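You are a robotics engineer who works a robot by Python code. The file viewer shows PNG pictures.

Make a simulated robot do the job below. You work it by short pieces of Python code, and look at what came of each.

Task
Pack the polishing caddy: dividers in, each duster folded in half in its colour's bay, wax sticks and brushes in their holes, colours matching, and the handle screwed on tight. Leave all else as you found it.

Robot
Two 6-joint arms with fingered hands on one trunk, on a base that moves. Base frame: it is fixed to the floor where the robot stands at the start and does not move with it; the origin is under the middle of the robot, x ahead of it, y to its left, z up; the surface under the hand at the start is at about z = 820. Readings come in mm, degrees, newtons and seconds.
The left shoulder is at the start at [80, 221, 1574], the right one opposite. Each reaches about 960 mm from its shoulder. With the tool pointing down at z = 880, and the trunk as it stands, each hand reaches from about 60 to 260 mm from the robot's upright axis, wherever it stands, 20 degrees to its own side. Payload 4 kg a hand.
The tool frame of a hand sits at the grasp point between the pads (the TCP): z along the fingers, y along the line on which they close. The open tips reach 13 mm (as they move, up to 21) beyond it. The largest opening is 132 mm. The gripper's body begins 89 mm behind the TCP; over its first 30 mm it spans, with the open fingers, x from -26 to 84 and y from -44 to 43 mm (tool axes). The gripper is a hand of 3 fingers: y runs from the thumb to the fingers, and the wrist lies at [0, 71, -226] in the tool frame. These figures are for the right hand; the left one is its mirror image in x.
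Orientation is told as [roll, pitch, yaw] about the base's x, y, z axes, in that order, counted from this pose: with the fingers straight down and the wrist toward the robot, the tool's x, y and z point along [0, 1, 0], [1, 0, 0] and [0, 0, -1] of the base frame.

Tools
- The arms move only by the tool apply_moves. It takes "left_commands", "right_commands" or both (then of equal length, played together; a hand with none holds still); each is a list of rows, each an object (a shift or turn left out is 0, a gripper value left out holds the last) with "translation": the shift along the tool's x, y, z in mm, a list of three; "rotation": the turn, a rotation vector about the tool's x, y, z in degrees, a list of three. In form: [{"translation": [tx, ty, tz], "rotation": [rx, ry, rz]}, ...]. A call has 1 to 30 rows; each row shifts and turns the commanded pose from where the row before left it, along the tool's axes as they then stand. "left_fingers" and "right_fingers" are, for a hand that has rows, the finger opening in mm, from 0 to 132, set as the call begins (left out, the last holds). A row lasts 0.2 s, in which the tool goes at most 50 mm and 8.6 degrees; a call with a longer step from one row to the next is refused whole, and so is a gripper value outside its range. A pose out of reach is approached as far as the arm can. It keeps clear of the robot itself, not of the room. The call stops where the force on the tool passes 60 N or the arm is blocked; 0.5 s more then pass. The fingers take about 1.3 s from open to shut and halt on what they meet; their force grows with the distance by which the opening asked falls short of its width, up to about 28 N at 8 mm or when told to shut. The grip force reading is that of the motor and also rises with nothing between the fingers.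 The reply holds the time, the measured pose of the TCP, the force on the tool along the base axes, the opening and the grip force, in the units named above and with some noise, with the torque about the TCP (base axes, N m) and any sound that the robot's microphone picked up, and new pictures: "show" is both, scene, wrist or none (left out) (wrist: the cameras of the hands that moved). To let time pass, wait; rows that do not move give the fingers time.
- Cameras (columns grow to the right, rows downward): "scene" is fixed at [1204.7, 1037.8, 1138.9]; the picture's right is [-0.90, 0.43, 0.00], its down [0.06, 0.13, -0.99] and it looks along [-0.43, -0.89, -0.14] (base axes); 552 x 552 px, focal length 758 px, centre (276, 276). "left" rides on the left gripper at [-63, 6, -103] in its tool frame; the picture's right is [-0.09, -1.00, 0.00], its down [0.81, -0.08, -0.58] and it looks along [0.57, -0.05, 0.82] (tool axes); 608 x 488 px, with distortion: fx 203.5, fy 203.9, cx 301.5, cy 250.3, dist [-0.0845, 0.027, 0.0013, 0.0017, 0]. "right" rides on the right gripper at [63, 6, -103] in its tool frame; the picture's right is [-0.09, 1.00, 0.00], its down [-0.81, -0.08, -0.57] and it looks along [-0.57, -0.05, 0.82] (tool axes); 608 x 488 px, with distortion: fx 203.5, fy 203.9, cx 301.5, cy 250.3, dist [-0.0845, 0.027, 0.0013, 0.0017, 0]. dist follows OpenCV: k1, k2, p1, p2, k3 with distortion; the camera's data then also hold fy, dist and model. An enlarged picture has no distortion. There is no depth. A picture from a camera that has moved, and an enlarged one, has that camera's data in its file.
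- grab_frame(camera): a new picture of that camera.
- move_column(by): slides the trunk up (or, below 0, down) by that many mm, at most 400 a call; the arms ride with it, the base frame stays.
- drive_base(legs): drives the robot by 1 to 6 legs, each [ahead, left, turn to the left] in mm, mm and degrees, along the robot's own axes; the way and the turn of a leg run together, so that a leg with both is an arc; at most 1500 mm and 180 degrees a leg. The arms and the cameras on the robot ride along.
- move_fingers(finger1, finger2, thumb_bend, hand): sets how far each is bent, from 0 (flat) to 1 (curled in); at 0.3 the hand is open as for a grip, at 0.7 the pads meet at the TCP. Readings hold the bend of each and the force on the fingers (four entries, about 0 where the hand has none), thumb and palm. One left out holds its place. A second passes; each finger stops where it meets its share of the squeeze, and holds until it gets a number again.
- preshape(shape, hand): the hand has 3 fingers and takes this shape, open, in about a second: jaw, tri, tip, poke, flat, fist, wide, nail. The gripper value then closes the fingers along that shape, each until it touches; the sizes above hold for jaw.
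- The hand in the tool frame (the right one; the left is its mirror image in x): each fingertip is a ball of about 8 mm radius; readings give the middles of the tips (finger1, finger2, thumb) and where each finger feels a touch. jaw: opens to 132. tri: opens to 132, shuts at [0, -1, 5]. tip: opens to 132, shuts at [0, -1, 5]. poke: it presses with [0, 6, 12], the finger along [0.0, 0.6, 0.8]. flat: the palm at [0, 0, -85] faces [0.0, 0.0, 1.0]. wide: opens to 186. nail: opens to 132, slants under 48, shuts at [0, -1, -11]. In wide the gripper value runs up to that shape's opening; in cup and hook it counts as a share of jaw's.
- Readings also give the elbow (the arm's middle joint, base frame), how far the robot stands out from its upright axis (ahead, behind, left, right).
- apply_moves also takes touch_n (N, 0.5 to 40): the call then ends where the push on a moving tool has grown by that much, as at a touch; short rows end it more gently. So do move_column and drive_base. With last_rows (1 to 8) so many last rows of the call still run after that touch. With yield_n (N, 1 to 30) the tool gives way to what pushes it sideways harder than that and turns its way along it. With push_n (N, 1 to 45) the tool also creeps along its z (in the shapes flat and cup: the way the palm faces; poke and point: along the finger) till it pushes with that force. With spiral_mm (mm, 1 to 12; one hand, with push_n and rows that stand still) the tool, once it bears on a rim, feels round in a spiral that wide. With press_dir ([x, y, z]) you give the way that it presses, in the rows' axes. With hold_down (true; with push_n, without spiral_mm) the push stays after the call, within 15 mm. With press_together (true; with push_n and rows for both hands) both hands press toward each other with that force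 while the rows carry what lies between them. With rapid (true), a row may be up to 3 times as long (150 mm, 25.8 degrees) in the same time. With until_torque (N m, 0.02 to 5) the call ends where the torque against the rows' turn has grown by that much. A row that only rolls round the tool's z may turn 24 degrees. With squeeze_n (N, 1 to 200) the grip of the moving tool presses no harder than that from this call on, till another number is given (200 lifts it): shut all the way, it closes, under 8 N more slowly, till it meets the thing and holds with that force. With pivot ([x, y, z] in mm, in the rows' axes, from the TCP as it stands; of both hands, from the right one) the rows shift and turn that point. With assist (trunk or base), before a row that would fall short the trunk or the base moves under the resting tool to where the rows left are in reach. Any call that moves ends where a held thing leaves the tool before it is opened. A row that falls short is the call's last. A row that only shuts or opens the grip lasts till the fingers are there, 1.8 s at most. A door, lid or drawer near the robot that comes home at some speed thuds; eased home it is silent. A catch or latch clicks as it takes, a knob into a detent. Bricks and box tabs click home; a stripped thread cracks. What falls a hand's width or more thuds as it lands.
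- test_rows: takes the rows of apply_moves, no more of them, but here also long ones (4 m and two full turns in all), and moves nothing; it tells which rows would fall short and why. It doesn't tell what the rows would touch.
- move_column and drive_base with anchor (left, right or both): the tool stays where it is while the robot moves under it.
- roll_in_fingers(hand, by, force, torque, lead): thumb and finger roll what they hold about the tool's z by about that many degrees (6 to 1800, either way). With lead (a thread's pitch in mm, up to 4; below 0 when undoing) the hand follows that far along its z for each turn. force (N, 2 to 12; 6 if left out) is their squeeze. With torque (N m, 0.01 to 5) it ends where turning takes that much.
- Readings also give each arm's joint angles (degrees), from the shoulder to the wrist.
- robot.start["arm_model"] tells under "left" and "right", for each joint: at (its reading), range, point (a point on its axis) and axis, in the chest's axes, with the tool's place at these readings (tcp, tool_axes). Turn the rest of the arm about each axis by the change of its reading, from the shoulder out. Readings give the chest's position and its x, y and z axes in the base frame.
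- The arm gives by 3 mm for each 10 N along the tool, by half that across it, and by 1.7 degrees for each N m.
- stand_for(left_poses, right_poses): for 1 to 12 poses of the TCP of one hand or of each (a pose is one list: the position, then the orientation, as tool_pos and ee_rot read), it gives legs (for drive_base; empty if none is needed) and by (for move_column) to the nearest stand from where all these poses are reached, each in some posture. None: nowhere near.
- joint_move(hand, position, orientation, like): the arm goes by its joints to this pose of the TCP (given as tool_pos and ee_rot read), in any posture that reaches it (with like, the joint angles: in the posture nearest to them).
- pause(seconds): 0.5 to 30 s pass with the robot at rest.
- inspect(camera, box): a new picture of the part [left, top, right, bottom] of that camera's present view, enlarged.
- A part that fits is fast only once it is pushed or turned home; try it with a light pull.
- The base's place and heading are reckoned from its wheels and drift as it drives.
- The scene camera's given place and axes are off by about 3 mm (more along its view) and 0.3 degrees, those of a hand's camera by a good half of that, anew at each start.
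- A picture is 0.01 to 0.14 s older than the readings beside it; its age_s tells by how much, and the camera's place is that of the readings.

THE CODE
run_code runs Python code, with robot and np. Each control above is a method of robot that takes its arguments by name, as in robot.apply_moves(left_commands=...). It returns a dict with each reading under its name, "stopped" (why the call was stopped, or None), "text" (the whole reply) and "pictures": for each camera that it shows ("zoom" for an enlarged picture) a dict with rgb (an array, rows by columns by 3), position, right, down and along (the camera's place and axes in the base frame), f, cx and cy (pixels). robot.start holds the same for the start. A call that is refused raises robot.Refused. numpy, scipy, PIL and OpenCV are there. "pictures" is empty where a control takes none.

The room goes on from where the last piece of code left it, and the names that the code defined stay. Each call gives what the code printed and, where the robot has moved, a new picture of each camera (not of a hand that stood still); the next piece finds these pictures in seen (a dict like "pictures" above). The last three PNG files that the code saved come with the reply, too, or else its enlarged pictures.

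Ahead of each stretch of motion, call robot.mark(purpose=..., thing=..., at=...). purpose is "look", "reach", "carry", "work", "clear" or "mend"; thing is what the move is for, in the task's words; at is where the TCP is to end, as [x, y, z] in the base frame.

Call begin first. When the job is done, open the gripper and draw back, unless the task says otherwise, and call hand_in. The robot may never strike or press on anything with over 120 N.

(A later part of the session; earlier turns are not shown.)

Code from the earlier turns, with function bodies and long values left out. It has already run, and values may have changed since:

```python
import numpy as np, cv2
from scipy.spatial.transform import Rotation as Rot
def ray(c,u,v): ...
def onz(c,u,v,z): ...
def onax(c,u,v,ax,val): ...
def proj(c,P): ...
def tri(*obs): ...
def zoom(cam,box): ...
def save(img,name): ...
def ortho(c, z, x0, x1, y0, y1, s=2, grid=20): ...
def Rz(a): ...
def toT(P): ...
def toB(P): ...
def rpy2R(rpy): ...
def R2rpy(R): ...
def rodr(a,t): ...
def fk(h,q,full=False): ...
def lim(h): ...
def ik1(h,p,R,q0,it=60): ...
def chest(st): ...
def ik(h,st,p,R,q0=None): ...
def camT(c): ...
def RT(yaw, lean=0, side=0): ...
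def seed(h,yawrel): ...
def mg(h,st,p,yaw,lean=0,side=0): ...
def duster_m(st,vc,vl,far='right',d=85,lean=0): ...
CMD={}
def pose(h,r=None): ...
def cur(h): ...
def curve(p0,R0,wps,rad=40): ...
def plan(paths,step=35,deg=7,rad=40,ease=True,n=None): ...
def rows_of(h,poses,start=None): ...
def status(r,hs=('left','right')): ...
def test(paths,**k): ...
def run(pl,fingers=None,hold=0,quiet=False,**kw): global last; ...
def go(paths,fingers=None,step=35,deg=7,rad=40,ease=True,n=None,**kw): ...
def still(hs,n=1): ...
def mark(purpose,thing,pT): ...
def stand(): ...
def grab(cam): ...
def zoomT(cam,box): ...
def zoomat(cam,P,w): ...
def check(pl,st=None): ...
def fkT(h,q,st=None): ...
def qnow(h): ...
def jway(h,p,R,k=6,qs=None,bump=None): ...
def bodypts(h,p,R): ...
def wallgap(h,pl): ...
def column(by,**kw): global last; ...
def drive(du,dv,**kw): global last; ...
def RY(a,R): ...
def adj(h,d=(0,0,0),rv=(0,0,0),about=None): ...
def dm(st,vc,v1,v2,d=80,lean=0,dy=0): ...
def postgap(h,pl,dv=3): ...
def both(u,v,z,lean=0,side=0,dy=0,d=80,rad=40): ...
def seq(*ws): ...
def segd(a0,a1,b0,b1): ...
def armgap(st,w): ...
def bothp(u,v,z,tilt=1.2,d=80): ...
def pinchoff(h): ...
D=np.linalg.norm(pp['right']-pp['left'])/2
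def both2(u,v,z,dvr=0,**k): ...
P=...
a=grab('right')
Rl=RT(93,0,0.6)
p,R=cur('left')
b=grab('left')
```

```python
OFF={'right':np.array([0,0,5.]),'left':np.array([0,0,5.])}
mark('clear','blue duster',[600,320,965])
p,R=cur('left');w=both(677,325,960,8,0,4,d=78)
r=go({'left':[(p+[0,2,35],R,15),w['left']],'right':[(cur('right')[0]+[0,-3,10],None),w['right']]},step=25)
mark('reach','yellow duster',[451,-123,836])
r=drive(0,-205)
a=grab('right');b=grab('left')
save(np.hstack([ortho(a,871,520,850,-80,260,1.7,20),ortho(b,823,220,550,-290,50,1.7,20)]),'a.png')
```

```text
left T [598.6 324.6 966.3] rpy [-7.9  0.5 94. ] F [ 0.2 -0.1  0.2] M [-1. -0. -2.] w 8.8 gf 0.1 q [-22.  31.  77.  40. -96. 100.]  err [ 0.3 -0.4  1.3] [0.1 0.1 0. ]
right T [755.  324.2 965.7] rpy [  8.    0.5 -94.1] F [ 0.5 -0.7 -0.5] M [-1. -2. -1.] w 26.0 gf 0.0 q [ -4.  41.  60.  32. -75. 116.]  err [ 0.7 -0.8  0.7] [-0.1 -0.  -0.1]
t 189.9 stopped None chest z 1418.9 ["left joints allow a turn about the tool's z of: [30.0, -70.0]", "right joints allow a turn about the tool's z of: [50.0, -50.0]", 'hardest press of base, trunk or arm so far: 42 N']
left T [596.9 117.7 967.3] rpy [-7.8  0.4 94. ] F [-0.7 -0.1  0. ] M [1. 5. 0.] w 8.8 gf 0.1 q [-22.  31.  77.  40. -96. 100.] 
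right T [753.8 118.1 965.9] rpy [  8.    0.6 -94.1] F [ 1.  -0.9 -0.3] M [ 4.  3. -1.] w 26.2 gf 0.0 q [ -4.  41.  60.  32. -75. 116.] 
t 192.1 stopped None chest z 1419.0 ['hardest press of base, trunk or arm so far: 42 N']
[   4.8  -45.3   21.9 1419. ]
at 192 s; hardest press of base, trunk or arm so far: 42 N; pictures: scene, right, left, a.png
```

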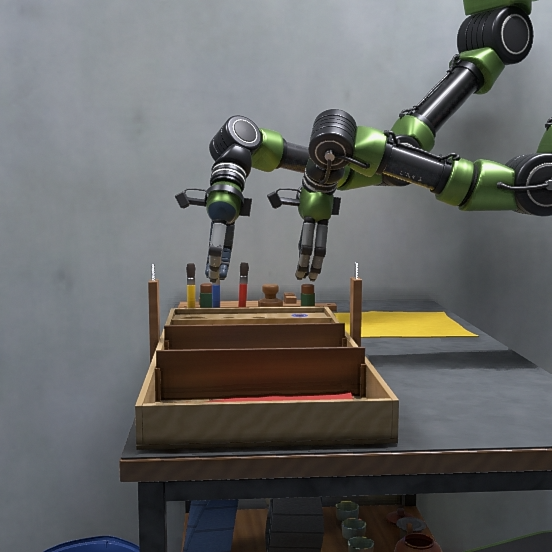

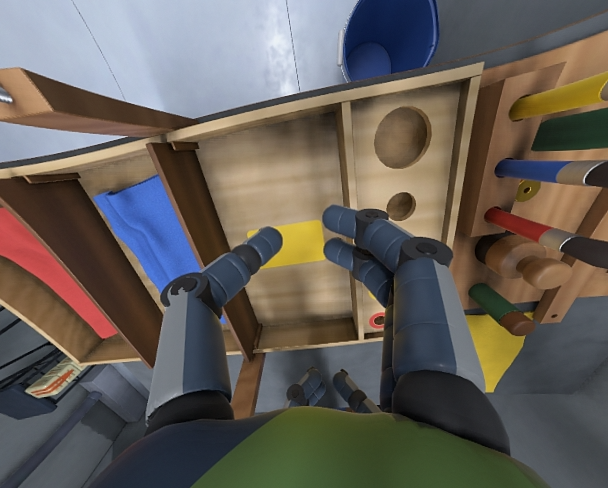

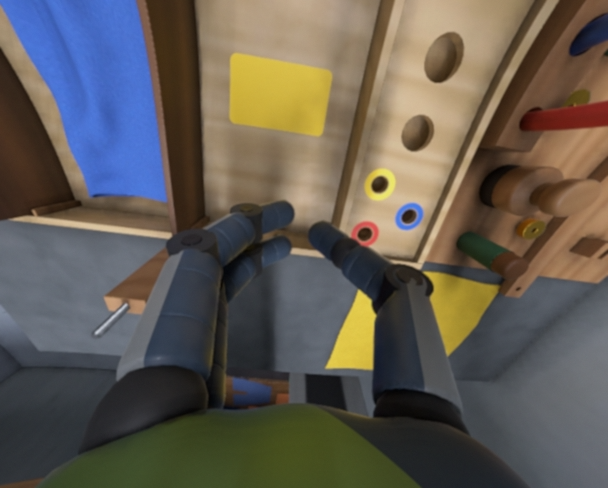

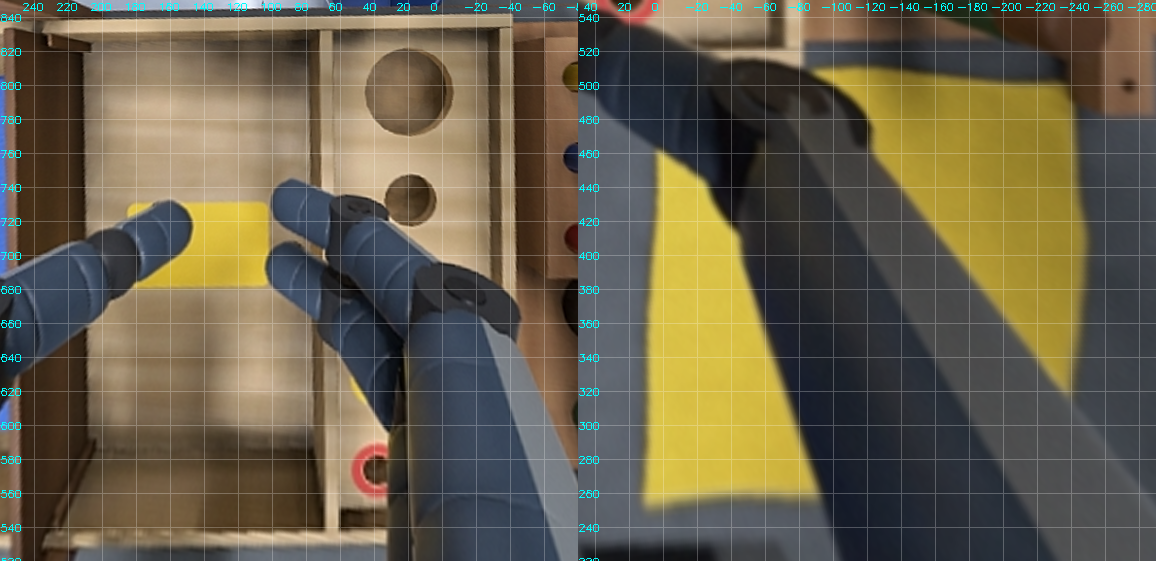

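```python
def elbows(pl):
    for h,ps in pl.items():
        q=qnow(h);out=[]
        for p,R in ps:
            q,e,m=ik(h,stand(),p,R,q);c,Rc=chest(stand());P_=[c+Rc@x for x in fk(h,q,True)[2]];out.append((round(P_[2][1]),round(P_[4][1])))
        print(h,'elbow/wrist v',out)
P=seq(both(480,60,950,6,0,3,rad=60),both(374,-100,915,2,0,0),bothp(373,-119,875,0.7),bothp(373,-119,848,0.7))
pl=plan(P,step=38);check(pl);print(postgap('right',pl));elbows({'right':pl['right']})
t=robot.test_rows(**{h+'_commands':rows_of(h,p) for h,p in pl.items()})['text'];print(t)
if 'every row is in reach' in t:
    r=run(pl,fingers={'right':50,'left':50})
    a=grab('right');b=grab('left')
    save(np.hstack([ortho(a,823,230,520,-270,30,1.8,20),ortho(b,823,230,520,-270,30,1.8,20)]),'a.png')
```

```text
right [39, 36, 33, 31, 29, 27, 25, 24, 22, 20, 17, 16, 16, 19, 20] q end [ 15. -14. 114.  39. -95. 102.]
left [19, 18, 16, 15, 15, 15, 16, 18, 21, 23, 26, 29, 34, 37, 39] q end [-61.   0. 101.  31. -76. 129.]
[105, 127, 144, 128, 117, 117, 130, 154, 183, 214, 246, 276, 293, 298, 298]
right elbow/wrist v [(-105, 44), (-114, 36), (-125, 27), (-136, 17), (-147, 7), (-161, -6), (-176, -26), (-192, -52), (-205, -80), (-216, -109), (-223, -138), (-226, -166), (-226, -183), (-225, -187), (-225, -187)]
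every row is in reach
left fingertips at the last pose, as now bent (base frame): [[245.0, -210.0, 840.0], [222.0, -202.0, 841.0], [224.0, -230.0, 842.0]]
right fingertips at the last pose, as now bent (base frame): [[381.0, -300.0, 843.0], [359.0, -291.0, 843.0], [385.0, -258.0, 843.0]]
right T [ 454.1 -118.1  847.5] rpy [  0.   -0.8 -90.2] F [-0.2 -0.1  0.5] M [-1.  1. -1.] w 50.1 gf 0.0 q [ 15. -13. 114.  39. -94. 103.]  err [ 1.1  0.9 -0.5] [-0.1  0.  -0.2]
left T [ 292.  -117.   845.4] rpy [-0.4 -0.6 90.1] F [-0.7 -1.   0.4] M [1. 2. 1.] w 49.6 gf 0.1 q [-60.  -0. 101.  30. -76. 128.]  err [-1.   2.  -2.6] [-0.1 -0.4  0.1]
t 196.5 stopped None chest z 1419.4 ["left joints allow a turn about the tool's z of: [60.0, -30.0]", "right joints allow a turn about the tool's z of: [60.0, -30.0]", 'hardest press of base, trunk or arm so far: 42 N']
at 197 s; hardest press of base, trunk or arm so far: 42 N; pictures: scene, right, left, a.png
```

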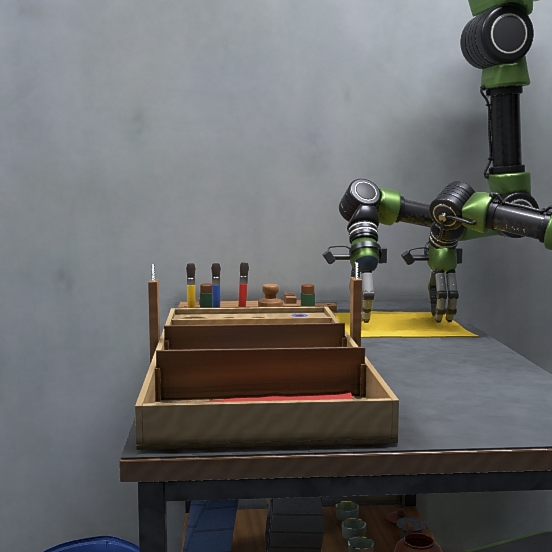

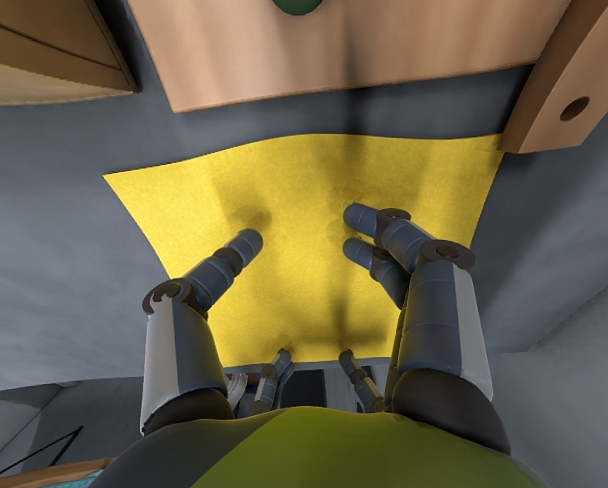

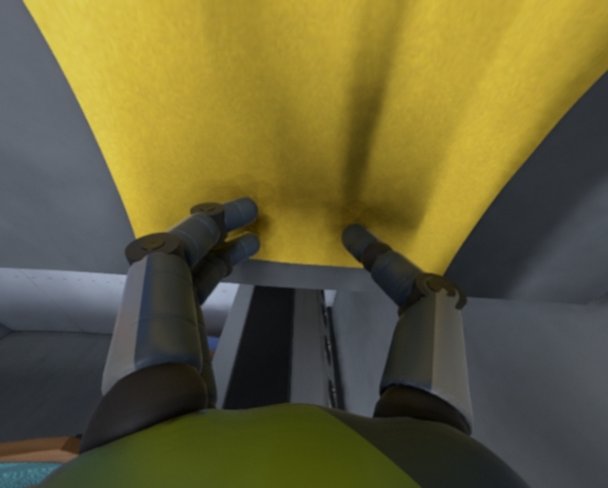

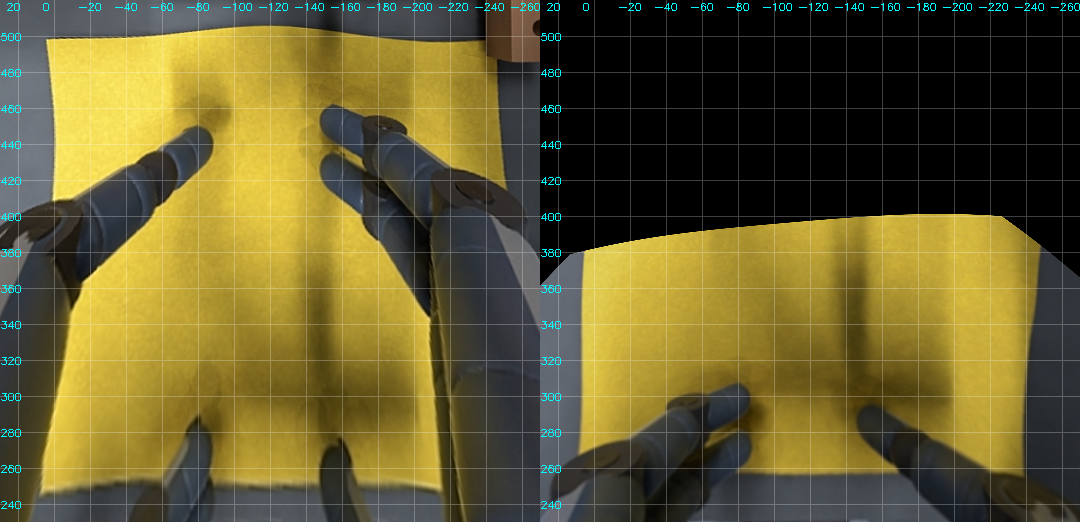

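```python
CMD.clear()
p,R=cur('right');tgt=np.array([455,-121.5,839.5])
r=run({'right':[(p+(tgt-p)*f,Rz(0.2)@Rot.from_euler('x',0.15,degrees=True).as_matrix()@R) for f in (.5,1)]},quiet=True)
r=run(still(['right'],5),push_n=5);print(toT(r['right_moment'])*100)
```

```text
right T [ 453.7 -121.2  835.7] rpy [  0.   -0.7 -89.6] F [-1.8 -0.1  7. ] M [14.  2.  0.] w 50.0 gf 0.0 q [ 16. -13. 112.  39. -94. 100.] 
t 198.8 stopped None chest z 1417.9 ["right joints allow a turn about the tool's z of: [60.0, -30.0]", 'hardest press of base, trunk or arm so far: 42 N']
[14.1  2.4  0. ]
at 199 s; hardest press of base, trunk or arm so far: 42 N; pictures: scene, right
```

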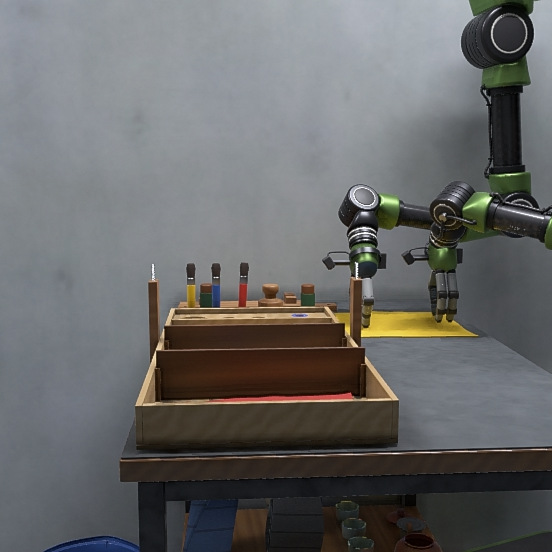

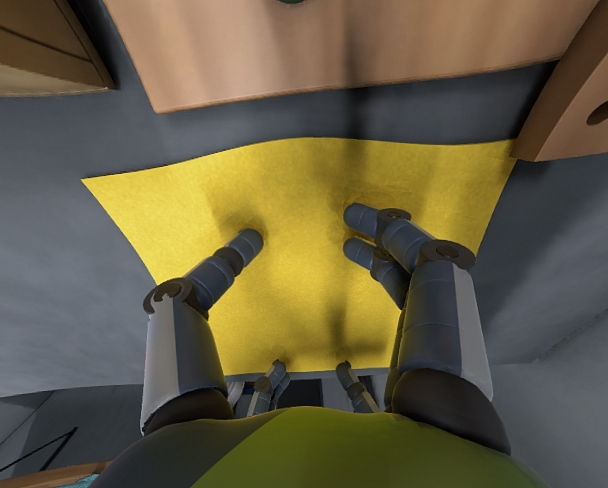

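```python
mark('work','yellow duster',[454,-121,836])
r=run({'right':[adj('right',rv=(0.4,0,0))]*3},push_n=6);m=toT(r['right_moment'])*100;print(m)
if abs(m[0])<9:
    r=run(still(['right'],6),fingers={'right':30},push_n=5);print(r['right_fingertips'])
    a=grab('right');save(ortho(a,823,230,520,-270,30,1.8,20),'a.png')
    c=zoomT('right',[215,150,405,300]);save(c['rgb'],'b.png')
```

```text
right T [ 453.7 -121.2  835.7] rpy [  0.1  -0.5 -89.6] F [-0.5  0.1  7. ] M [4. 1. 1.] w 49.6 gf 0.1 q [ 16. -13. 112.  39. -94. 100.] 
t 199.7 stopped None chest z 1417.9 ["right joints allow a turn about the tool's z of: [60.0, -30.0]", 'hardest press of base, trunk or arm so far: 42 N']
[4.1 0.5 1. ]
right T [ 453.8 -122.1  834.7] rpy [  0.   -0.6 -89.6] F [0.9 0.6 0.8] M [1. 1. 3.] w 15.3 gf 2.9 q [ 16. -13. 112.  39. -94. 100.] 
t 201.6 stopped None chest z 1419.6 ["right joints allow a turn about the tool's z of: [60.0, -30.0]", 'hardest press of base, trunk or arm so far: 42 N']
[[11.8, 9.9, 4.0], [-11.7, 13.5, 3.9], [0.2, -11.8, 1.9]]
at 202 s; hardest press of base, trunk or arm so far: 42 N; pictures: scene, right, a.png, b.png
```

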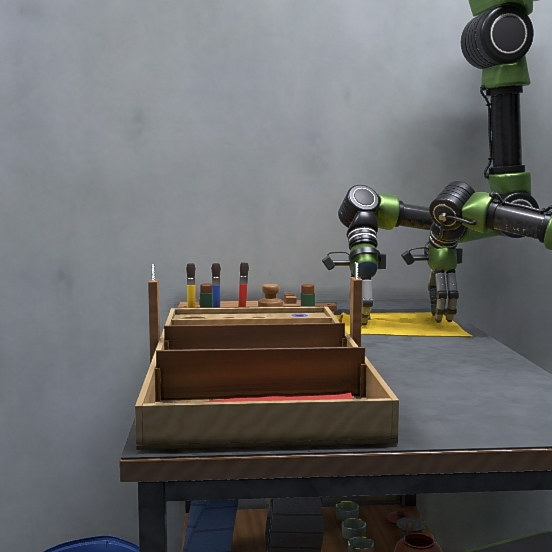

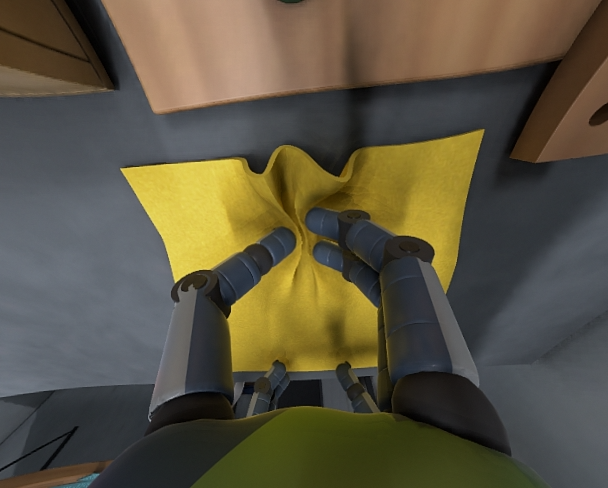

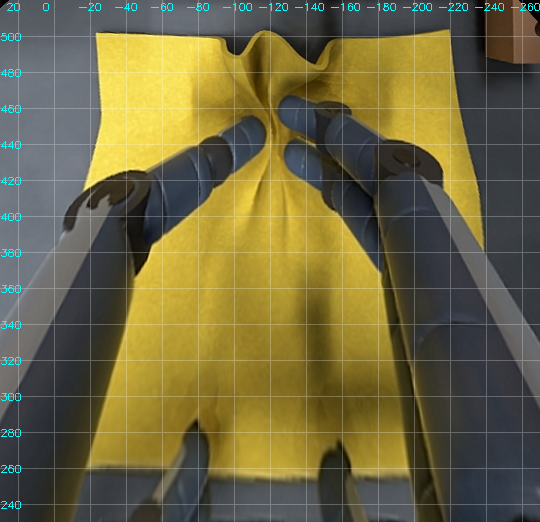

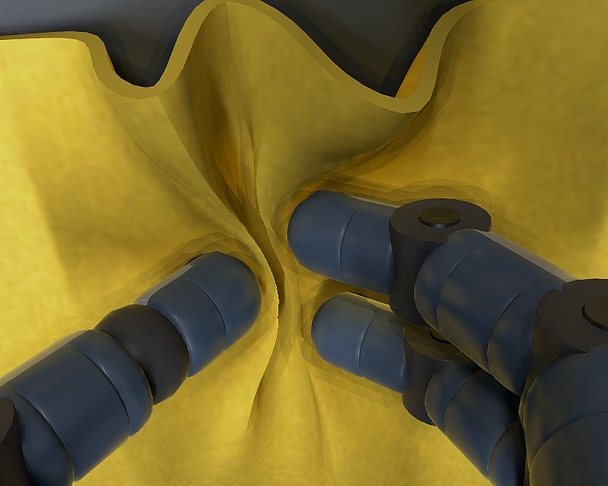

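```python
r=run(still(['right'],5),fingers={'right':0},push_n=3);print(r['right_fingertips'])
CMD.clear()
r=run({'right':[adj('right',(0,0,d)) for d in (4,12,20,26)]})
a=grab('right');b=grab('left')
save(np.hstack([ortho(a,823,230,520,-270,30,1.8,20),ortho(b,823,230,520,-270,30,1.8,20)]),'a.png')
c=zoomT('scene',[320,270,500,370]);save(c['rgb'],'b.png')
```

```text
right T [ 454.1 -122.4  834.7] rpy [  0.   -0.6 -89.6] F [ 0.1 -0.4  3.3] M [-1. -2. -3.] w 8.7 gf 27.7 q [ 16. -13. 112.  39. -94. 100.] 
t 203.5 stopped None chest z 1419.6 ["right joints allow a turn about the tool's z of: [60.0, -30.0]", 'hardest press of base, trunk or arm so far: 42 N']
[[11.3, 5.4, 2.7], [-11.7, 7.8, 2.2], [-0.1, -6.0, 0.7]]
right T [ 453.8 -121.4  858.4] rpy [  0.   -0.6 -89.6] F [ 0.5 -0.8  0.1] M [ 1. -2. -4.] w 3.6 gf 27.9 q [ 16. -13. 116.  40. -97. 103.]  err [-0.3  1.  -2.3] [0. 0. 0.]
t 204.8 stopped None chest z 1419.6 ["right joints allow a turn about the tool's z of: [60.0, -30.0]", 'hardest press of base, trunk or arm so far: 42 N']
at 205 s; hardest press of base, trunk or arm so far: 42 N; pictures: scene, right, a.png, b.png
```

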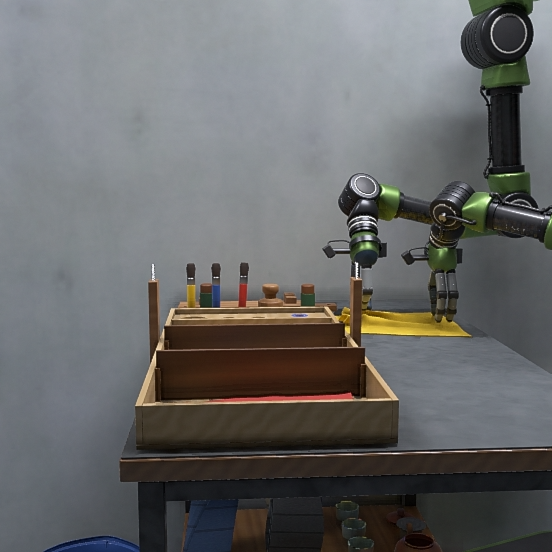

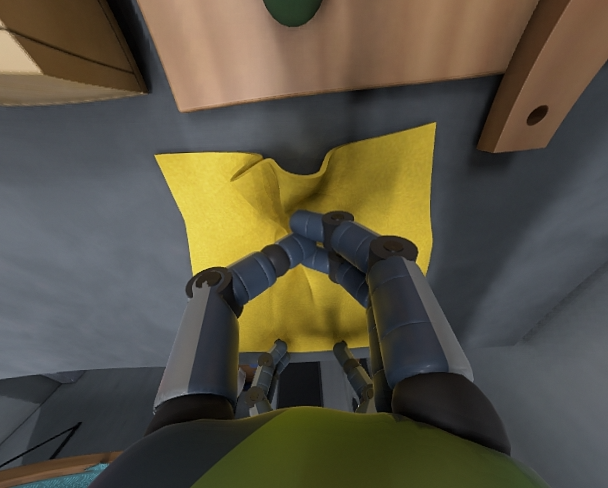

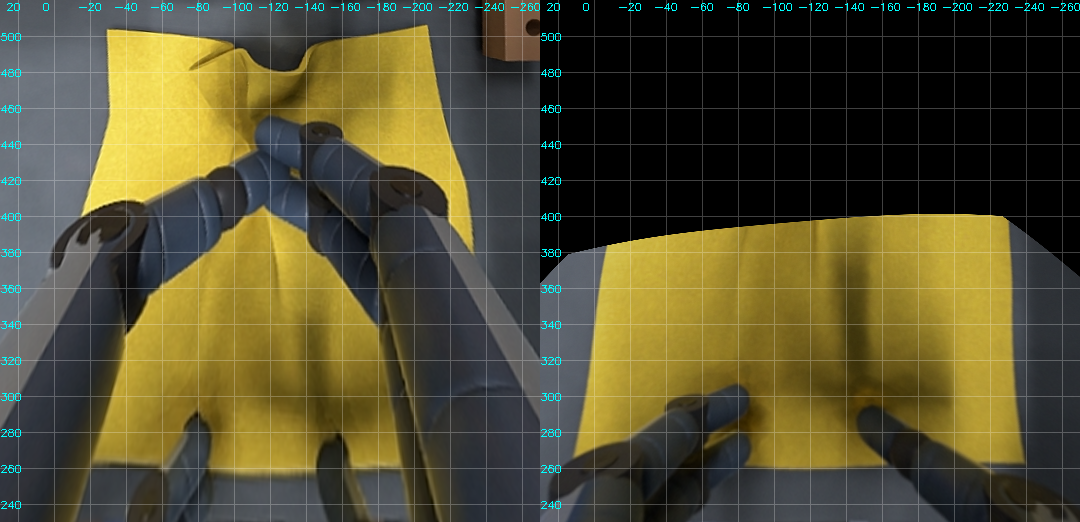

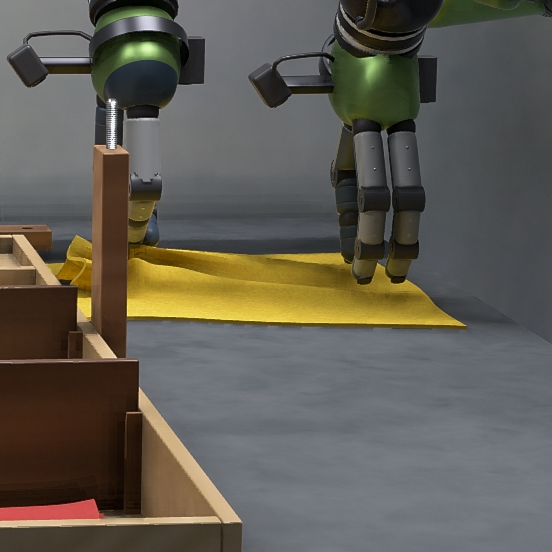

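```python
CMD.pop('left',None)
p,R=cur('left');tgt=np.array([297,-115.5,839.5])
r=run({'left':[(p+(tgt-p)*f,RT(90,0,0.45)) for f in (.5,1)]},quiet=True)
r=run(still(['left'],5),push_n=5);m=toT(r['left_moment'])*100;print(m)
if abs(m[0])>8:
    r=run({'left':[adj('left',rv=(0.035*m[0],0,0))]*3},push_n=6);m=toT(r['left_moment'])*100;print(m)
r=run(still(['left'],6),fingers={'left':30},push_n=5);print(r['left_fingertips'])
b=grab('left');save(ortho(b,823,230,420,-270,30,2,20),'a.png')
b=zoomT('left',[215,160,405,310]);save(b['rgb'],'b.png')
c=zoomT('scene',[320,270,500,370]);save(c['rgb'],'c.png')
```

```text
left T [ 296.9 -114.5  835. ] rpy [ 0.  -0.5 90. ] F [-2.   1.   6.8] M [-1.  4. -1.] w 50.2 gf 0.1 q [-60.   0.  99.  31. -75. 126.] 
t 206.9 stopped None chest z 1419.0 ["left joints allow a turn about the tool's z of: [60.0, -40.0]", 'hardest press of base, trunk or arm so far: 42 N']
[-1.5  3.7 -1. ]
left T [ 296.7 -115.6  834.4] rpy [ 0.1 -0.6 90. ] F [-0.3 -0.4  4.4] M [-5. -3. -1.] w 13.5 gf 3.0 q [-60.   0.  99.  31. -75. 126.] 
t 208.8 stopped None chest z 1418.0 ["left joints allow a turn about the tool's z of: [70.0, -40.0]", 'hardest press of base, trunk or arm so far: 42 N']
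[[-12.0, 9.8, 2.5], [12.1, 9.1, 3.5], [0.3, -10.0, 0.9]]
at 209 s; hardest press of base, trunk or arm so far: 42 N; pictures: scene, left, a.png, b.png, c.png
```

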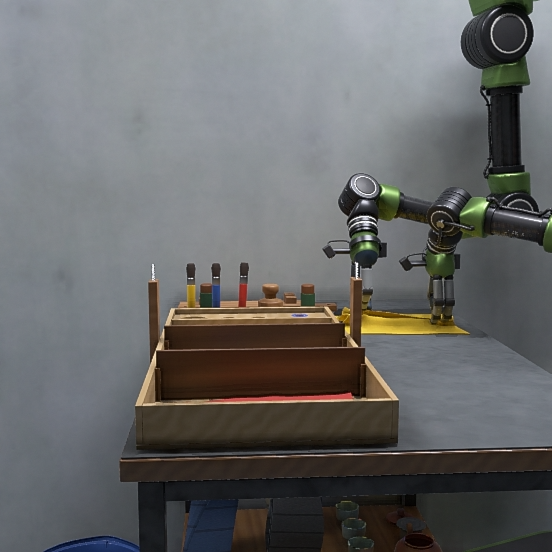

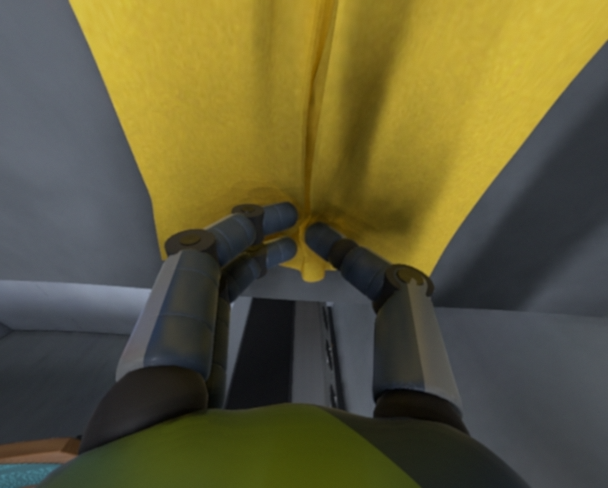

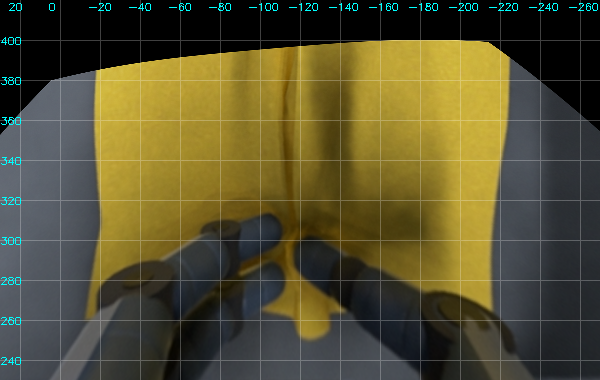

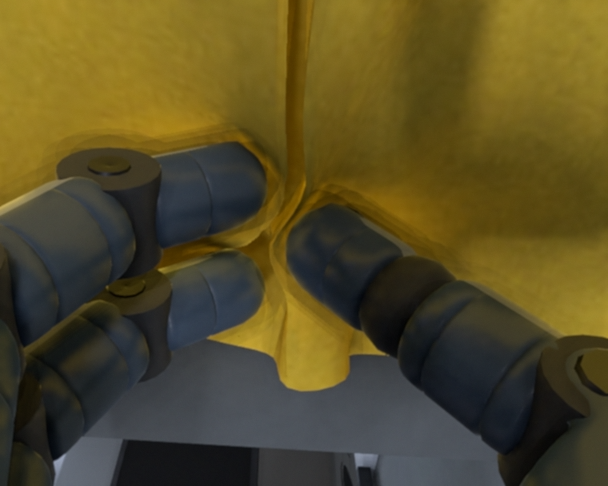

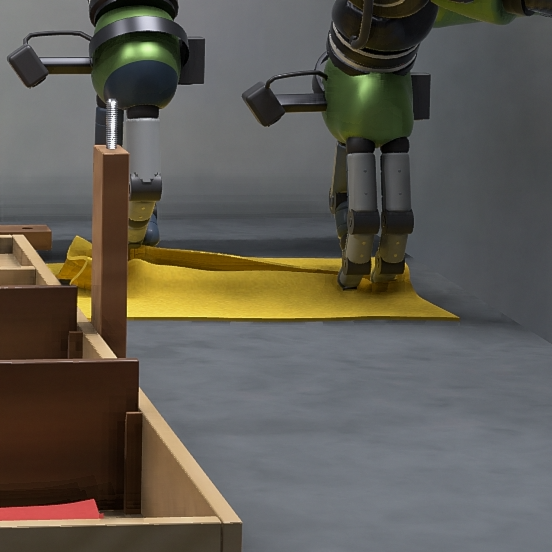

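```python
r=run(still(['left'],5),fingers={'left':0},push_n=3);print(r['left_fingertips'])
CMD.clear()
OFF={h:pinchoff(h) for h in('right','left')}
pp={h:cur(h)[0]+cur(h)[1]@OFF[h] for h in OFF};D=np.linalg.norm(pp['right']-pp['left'])/2;print(OFF,pp,D)
mark('carry','yellow duster',[755,170,866])
P=seq(both(375,-112,890,d=D),both(378,-45,965,5,0,4,d=D,rad=30),both(385,10,998,7,0,6,d=D))
pl=plan(P,step=22);check(pl)
t=robot.test_rows(**{h+'_commands':rows_of(h,p) for h,p in pl.items()})['text'];print(t)
if 'every row is in reach' in t:
    r=run(pl)
    c=zoomT('scene',[320,220,520,420]);save(c['rgb'],'c.png')
```

```text
left T [ 296.3 -113.6  834.1] rpy [ 0.2 -0.7 90. ] F [0.4 2.1 3.5] M [8. 1. 6.] w 7.0 gf 28.3 q [-60.   0.  99.  31. -75. 126.] 
t 210.4 stopped None chest z 1418.0 ["left joints allow a turn about the tool's z of: [70.0, -40.0]", 'hardest press of base, trunk or arm so far: 42 N']
[[-11.8, 7.7, 3.0], [11.3, 4.5, 2.5], [-0.4, -6.9, 0.8]]
{'right': array([ 0. , -0.2,  5. ]), 'left': array([ 0. , -0.4,  5. ])} {'right': array([ 453.7, -121.2,  853.4]), 'left': array([ 296.3, -113.9,  829.1])} 79.73374319750256
right [18, 17, 16, 15, 16, 17, 17, 17, 16, 16, 16, 16, 16] q end [ -9.  -3. 131.  28. -96. 136.]
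left [39, 37, 34, 32, 30, 28, 26, 23, 20, 18, 15, 14, 13] q end [ -44.   -5.  134.   33. -100.  130.]
every row is in reach
left fingertips at the last pose, as now bent (base frame): [[301.0, -98.0, 999.0], [277.0, -96.0, 996.0], [285.0, -109.0, 1000.0]]
right fingertips at the last pose, as now bent (base frame): [[445.0, -170.0, 1004.0], [423.0, -161.0, 1001.0], [435.0, -163.0, 1006.0]]
right T [ 463.     3.8 1000.3] rpy [  6.6   0.8 -96.2] F [ 0.3 -0.7  0.8] M [ 2. -0.  2.] w 0.2 gf 18.9 q [ -8.  -3. 131.  29. -96. 135.] 
left T [303.7   5.9 999.7] rpy [-6.9  0.8 95.7] F [-0.6  0.2  0.8] M [-0.  3.  2.] w 6.8 gf 28.0 q [-44.  -5. 133.  33. -99. 129.] 
t 213.6 stopped stopped in row 13 (right hand): the held thing left the tool; the commanded pose is now the measured one chest z 1418.0 ["left joints allow a turn about the tool's z of: [20.0, -40.0]", "right joints allow a turn about the tool's z of: [40.0, -30.0]", 'hardest press of base, trunk or arm so far: 42 N', 'stopped in row 13 (right hand): the held thing left the tool; the commanded pose is now the measured one']
at 214 s; hardest press of base, trunk or arm so far: 42 N; pictures: scene, right, left, c.png
```

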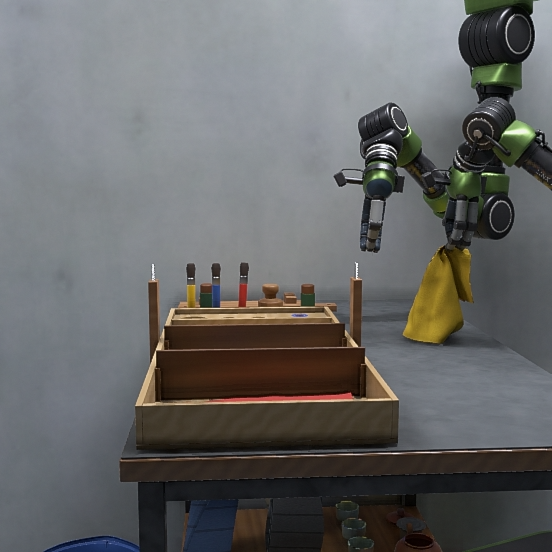

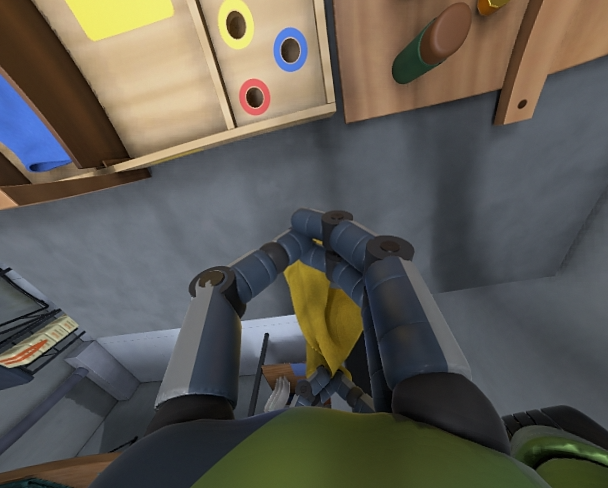

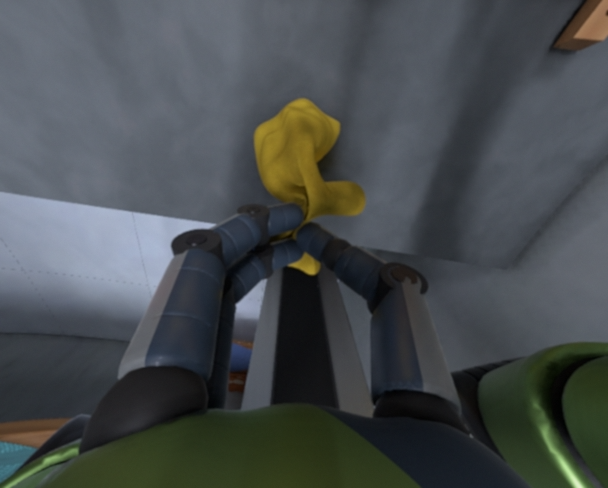

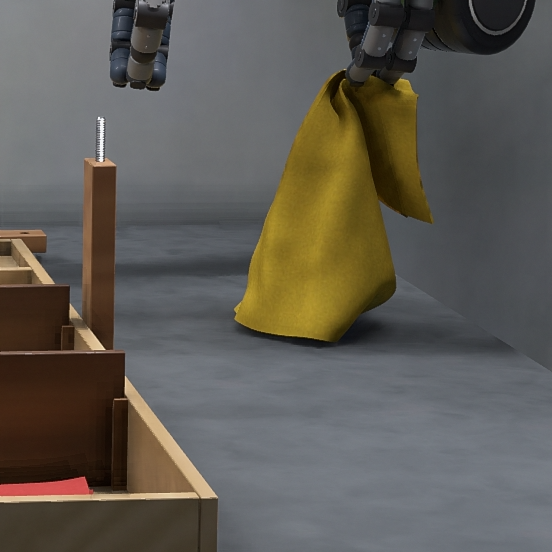

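```python
CMD.clear()
ya=zoomT('left',[220,70,400,290]);yb=zoomT('right',[250,215,400,390]);yc=zoomT('scene',[385,235,500,350])
```

```text
at 215 s; hardest press of base, trunk or arm so far: 42 N; pictures: 352_zoom.png, 353_zoom.png, 354_zoom.png
```

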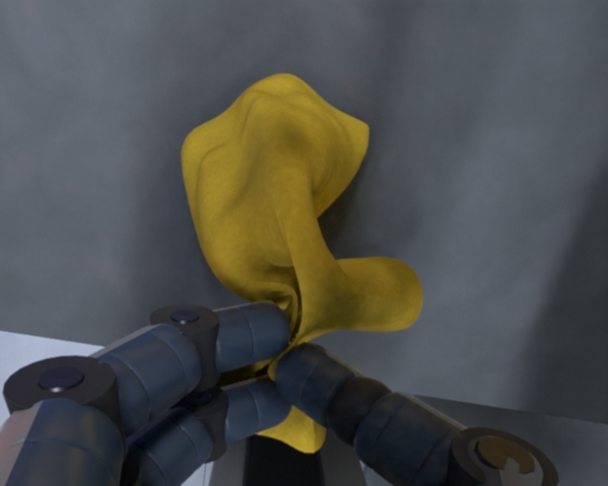

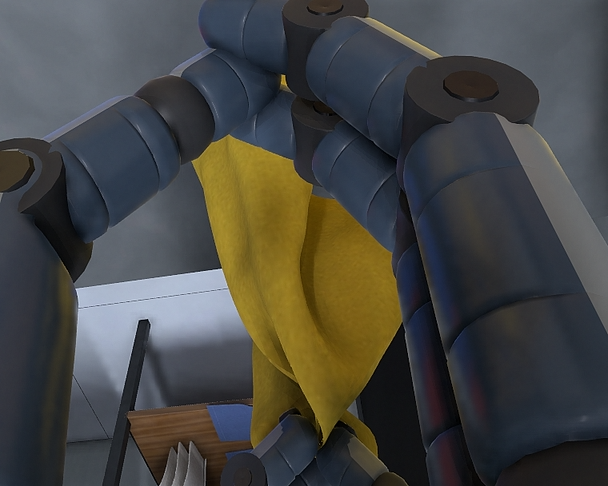

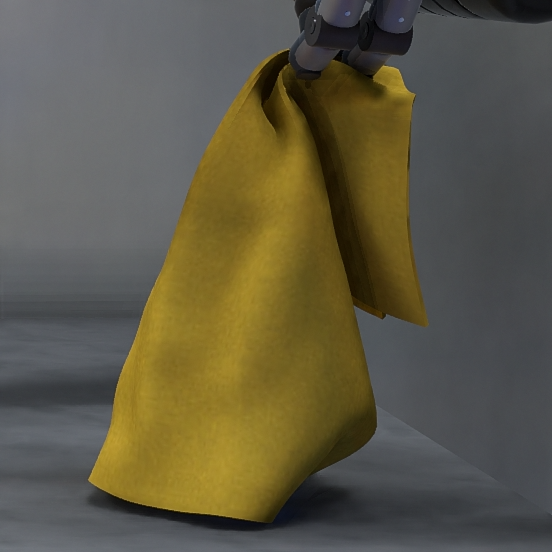

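```python
print('tip',tri((yc,90,483),(ya,283,73)),'left base',onz(yc,272,523,823),onz(ya,183,160,823),'right base',onz(ya,368,128,823))
print('near corners',onax(yc,427,325,1,15),onax(yc,385,317,1,0))
st=stand()
for p,y,l in [([258,70,972],90,7),([258,70,972],95,12),([265,70,972],100,10),([270,60,975],95,10)]: print(p,y,l,round(mg('left',st,p,y,l)))
for l in (0,-10,-20): print(l,round(mg('right',st,[365,31,851],-108,l)),round(mg('right',st,[400,20,910],-108,l)))
```

```text
tip (array([398.9,  22.5, 827.9]), array([1.2, 1.2])) left base [340.  76. 823.] [349.6  71.8 823. ] right base [385.6 -30.  823. ]
near corners [261.7  15.  888. ] [273.9   0.  888.7]
[258, 70, 972] 90 7 8
[258, 70, 972] 95 12 6
[265, 70, 972] 100 10 7
[270, 60, 975] 95 10 8
0 21 21
-10 22 22
-20 21 19
at 215 s; hardest press of base, trunk or arm so far: 42 N; pictures: none, as the robot has not moved
```

```python
mark('mend','yellow duster',[368,30,852])
P={'left':[([285,35,988],RT(94,8)),([256,68,966],RT(92,8))],'right':[([440,10,960],RT(-102,0)),([400,20,905],RT(-108,-10))]}
pl=plan(P,step=14);check(pl)
t=robot.test_rows(**{h+'_commands':rows_of(h,p) for h,p in pl.items()})['text'];print(t)
if 'every row is in reach' in t:
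    r=run(pl,fingers={'right':70})
    yc=zoomT('scene',[385,235,535,385]);yb=zoomT('right',[170,170,450,395])
```

```text
left [13, 13, 12, 11, 10, 10, 9, 9, 9, 8, 8] q end [-35. -19. 139.  37. -98. 115.]
right [16, 17, 18, 19, 20, 21, 22, 24, 24, 23, 22] q end [-12. -10. 121.  28. -85. 150.]
every row is in reach
left fingertips at the last pose, as now bent (base frame): [[277.0, -29.0, 964.0], [253.0, -24.0, 961.0], [261.0, -37.0, 964.0]]
right fingertips at the last pose, as now bent (base frame): [[388.0, -136.0, 900.0], [370.0, -121.0, 904.0], [379.0, -129.0, 905.0]]
left T [255.4  67.1 965.6] rpy [-7.9  0.7 91.9] F [-0.4 -0.5  1.1] M [-0. -4.  2.] w 6.8 gf 27.6 q [-34. -18. 138.  38. -99. 114.]  err [-0.6 -0.9 -0.4] [-0.4  0.1 -0.1]
right T [399.5  20.7 906.8] rpy [  -9.6   -3.1 -107.5] F [ 0.4  0.3 -0.2] M [ 2.  1. -1.] w 69.0 gf 0.0 q [-12.  -9. 120.  28. -86. 150.]  err [-0.5  0.7  1.8] [0.  0.1 0.2]
t 217.9 stopped None chest z 1418.0 ["left joints allow a turn about the tool's z of: [20.0, -50.0]", "right joints allow a turn about the tool's z of: [20.0, -50.0]", 'hardest press of base, trunk or arm so far: 42 N']
at 218 s; hardest press of base, trunk or arm so far: 42 N; pictures: scene, right, left, 357_zoom.png, 358_zoom.png
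```

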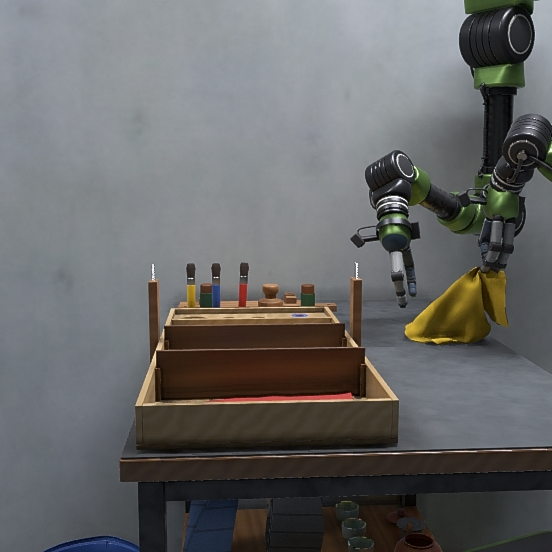

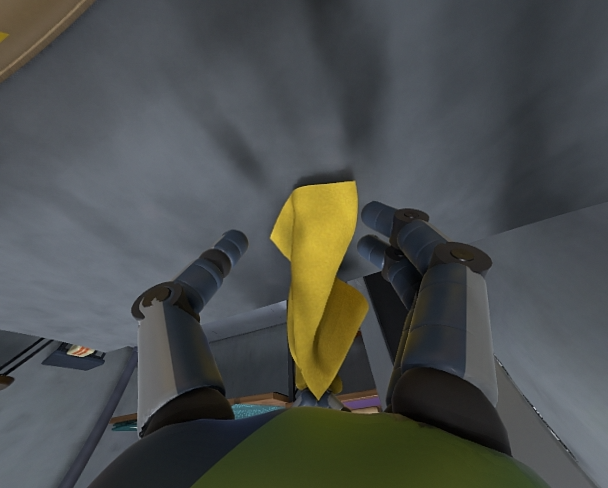

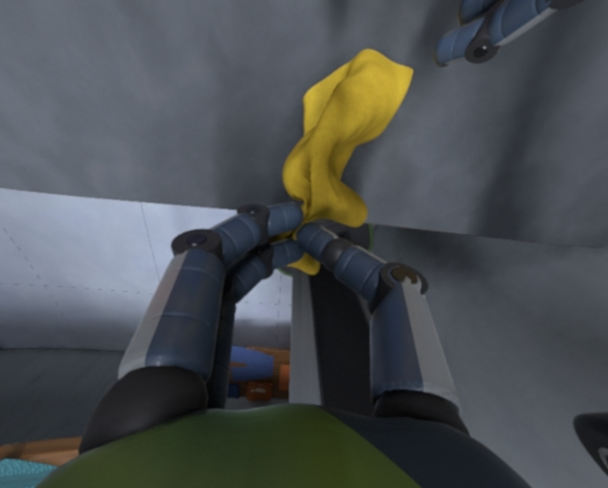

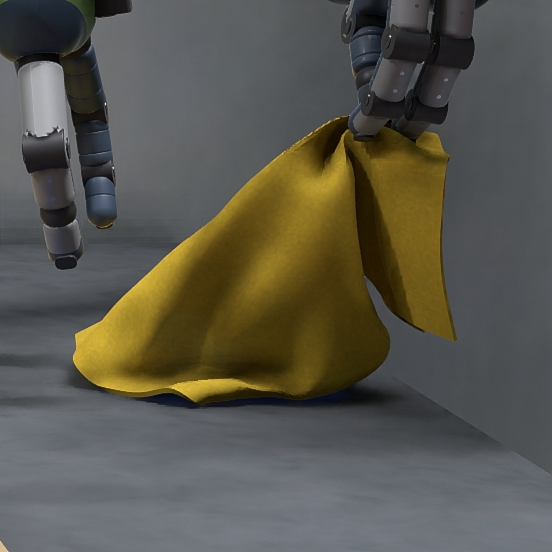

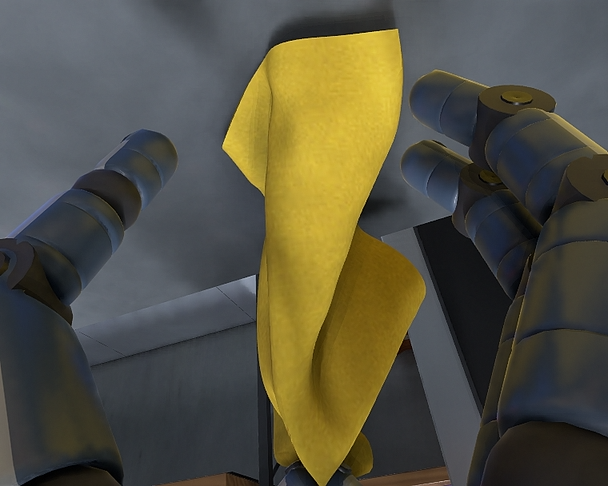

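```python
A=tri((yc,200,403),(yb,223,147));B=tri((yc,76,357),(yb,268,47));C=tri((yc,76,332),(yb,399,29))
print(A,B,C,np.linalg.norm(A[0]-B[0]),np.linalg.norm(B[0]-C[0]))
ya=zoomT('left',[260,35,450,250])
yd=zoomT('right',[255,165,375,265]);ye=zoomT('scene',[395,290,470,365])
```

```text
(array([344.4,  75.3, 821.6]), array([0.5, 0.5])) (array([395.1,  25.4, 835.1]), array([0.2, 0.2])) (array([381.8, -27.3, 837.5]), array([0.6, 0.6])) 72.42714077348586 54.39061299649866
at 218 s; hardest press of base, trunk or arm so far: 42 N; pictures: 360_zoom.png, 361_zoom.png, 362_zoom.png
```

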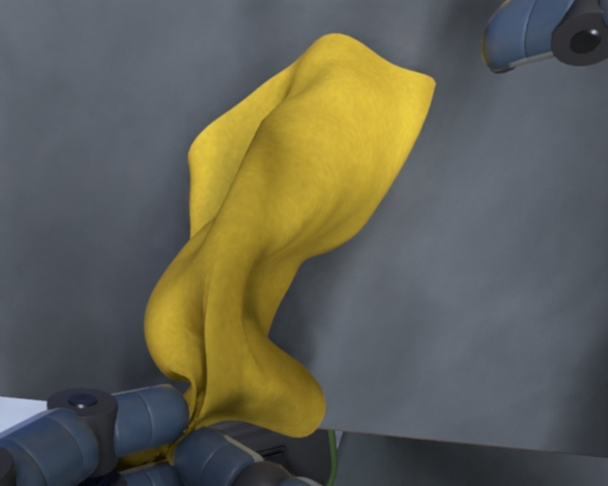

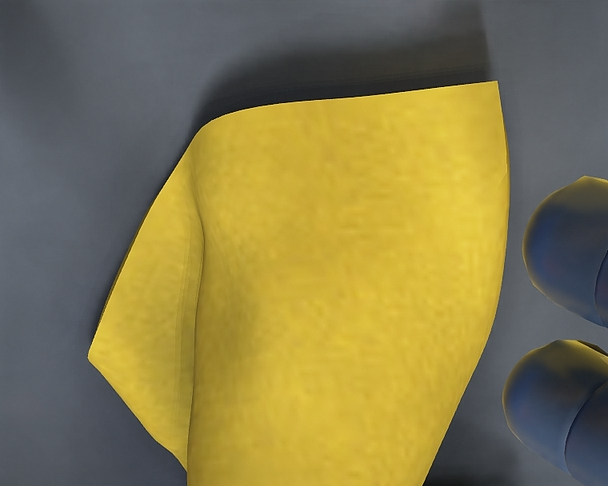

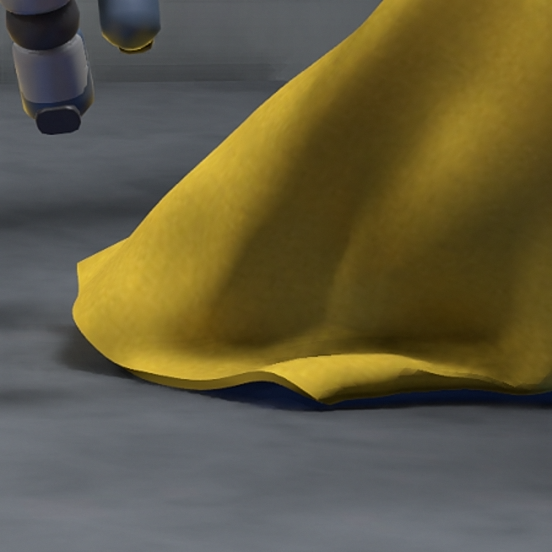

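```python
def silh(c,poly,n=60):
    poly=np.array(poly,float);s=np.r_[0,np.cumsum(np.linalg.norm(np.diff(poly,axis=0),axis=1))];t=np.linspace(0,s[-1],n)
    return np.stack([np.interp(t,s,poly[:,0]),np.interp(t,s,poly[:,1])],1)
sr=silh(yd,[(498,81),(506,140),(510,200),(505,270),(495,320),(460,400),(425,485)],120)
for name,c,pp_ in (('left',ya,[(435,80),(428,112),(415,145),(385,190),(345,238)]),('scene',ye,[(78,262),(105,250),(130,238)])):
    for p in pp_:
        best=min((tri((c,*p),(yd,*q)) for q in sr),key=lambda t:t[1][0]);print(name,p,best[0],np.round(best[1][0],2),round(np.linalg.norm(best[0]-C[0])))
print([onax(yd,*q,2,z) for q,z in (((510,200),850),((495,320),862),((425,485),885))])
```

```text
left (435, 80) [365.2   1.8 900.5] 0.01 71
left (428, 112) [377.1 -26.8 836.3] 0.01 5
left (415, 145) [355.8  -9.5 873.4] 0.0 48
left (385, 190) [353.8 -31.6 800.8] 0.01 46
left (345, 238) [323.4   5.5 865.7] 0.04 73
scene (78, 262) [381.8 -27.  836.9] 0.75 1
scene (105, 250) [375.6 -26.  839.9] 0.12 7
scene (130, 238) [369.3 -24.5 843.3] 0.08 14
[array([365.3, -22.4, 850. ]), array([350. , -13.2, 862. ]), array([339.,   8., 885.])]
at 218 s; hardest press of base, trunk or arm so far: 42 N; pictures: none, as the robot has not moved
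```

```python
dF=np.array([-0.68,0.45,0.58]);dF/=np.linalg.norm(dF)
w_=B[0]-C[0];w_-=dF*(w_@dF);w_/=np.linalg.norm(w_);n_=np.cross(w_,dF);print(w_,n_)
def foldR(tilt,back):
    a=np.radians(tilt);z=np.sin(a)*w_-np.cos(a)*n_;y=-np.cos(a)*w_-np.sin(a)*n_
    R=np.stack([np.cross(y,z),y,z],1);return R@Rot.from_euler('y',back,degrees=True).as_matrix()
G=np.array([346,4,857.])
for tilt in (40,50):
  for back in (0,15,30):
    R=foldR(tilt,back);q,e,m=ik('right',stand(),G-5*R[:,2],R,qnow('right'))
    print(tilt,back,np.round(R[:,2],2),np.round(q),round(e,1),round(m),[np.round(p) for p,_ in bodypts('right',G-5*R[:,2],R)[:4]])
```

```text
[ 0.4  0.9 -0.2] [ 0.6 -0.1  0.8]
40 0 [-0.2  0.7 -0.7] [ 13. -30. 114.  72. -61. 131.] 0.0 33 [array([ 339., -191., 1000.]), array([ 358., -133.,  977.]), array([369., -78., 948.]), array([ 407., -102.,  897.])]
40 15 [-0.   0.5 -0.8] [ -3. -36. 122.  55. -40. 139.] 0.0 25 [array([ 297., -159., 1029.]), array([ 326., -108., 1000.]), array([347., -61., 964.]), array([389., -97., 924.])]
40 30 [ 0.2  0.3 -0.9] [-26. -38. 126.   0. -26. 172.] 63.8 0 [array([ 255., -119., 1044.]), array([ 293.,  -76., 1012.]), array([324., -39., 972.]), array([367., -85., 947.])]
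50 0 [-0.1  0.8 -0.7] [ 16. -34. 111.  85. -57. 118.] 0.0 32 [array([ 308., -204.,  974.]), array([ 335., -146.,  960.]), array([354., -90., 939.]), array([ 393., -111.,  888.])]
50 15 [ 0.1  0.6 -0.8] [ -3. -40. 119.  75. -29. 121.] 0.0 26 [array([ 267., -171., 1003.]), array([ 303., -120.,  983.]), array([331., -72., 955.]), array([ 373., -108.,  914.])]
50 30 [ 0.3  0.4 -0.9] [-46. -38. 129. -47. -33. 172.] 269.6 0 [array([ 228., -129., 1021.]), array([272., -87., 997.]), array([310., -49., 964.]), array([351., -96., 937.])]
at 218 s; hardest press of base, trunk or arm so far: 42 N; pictures: none, as the robot has not moved
```

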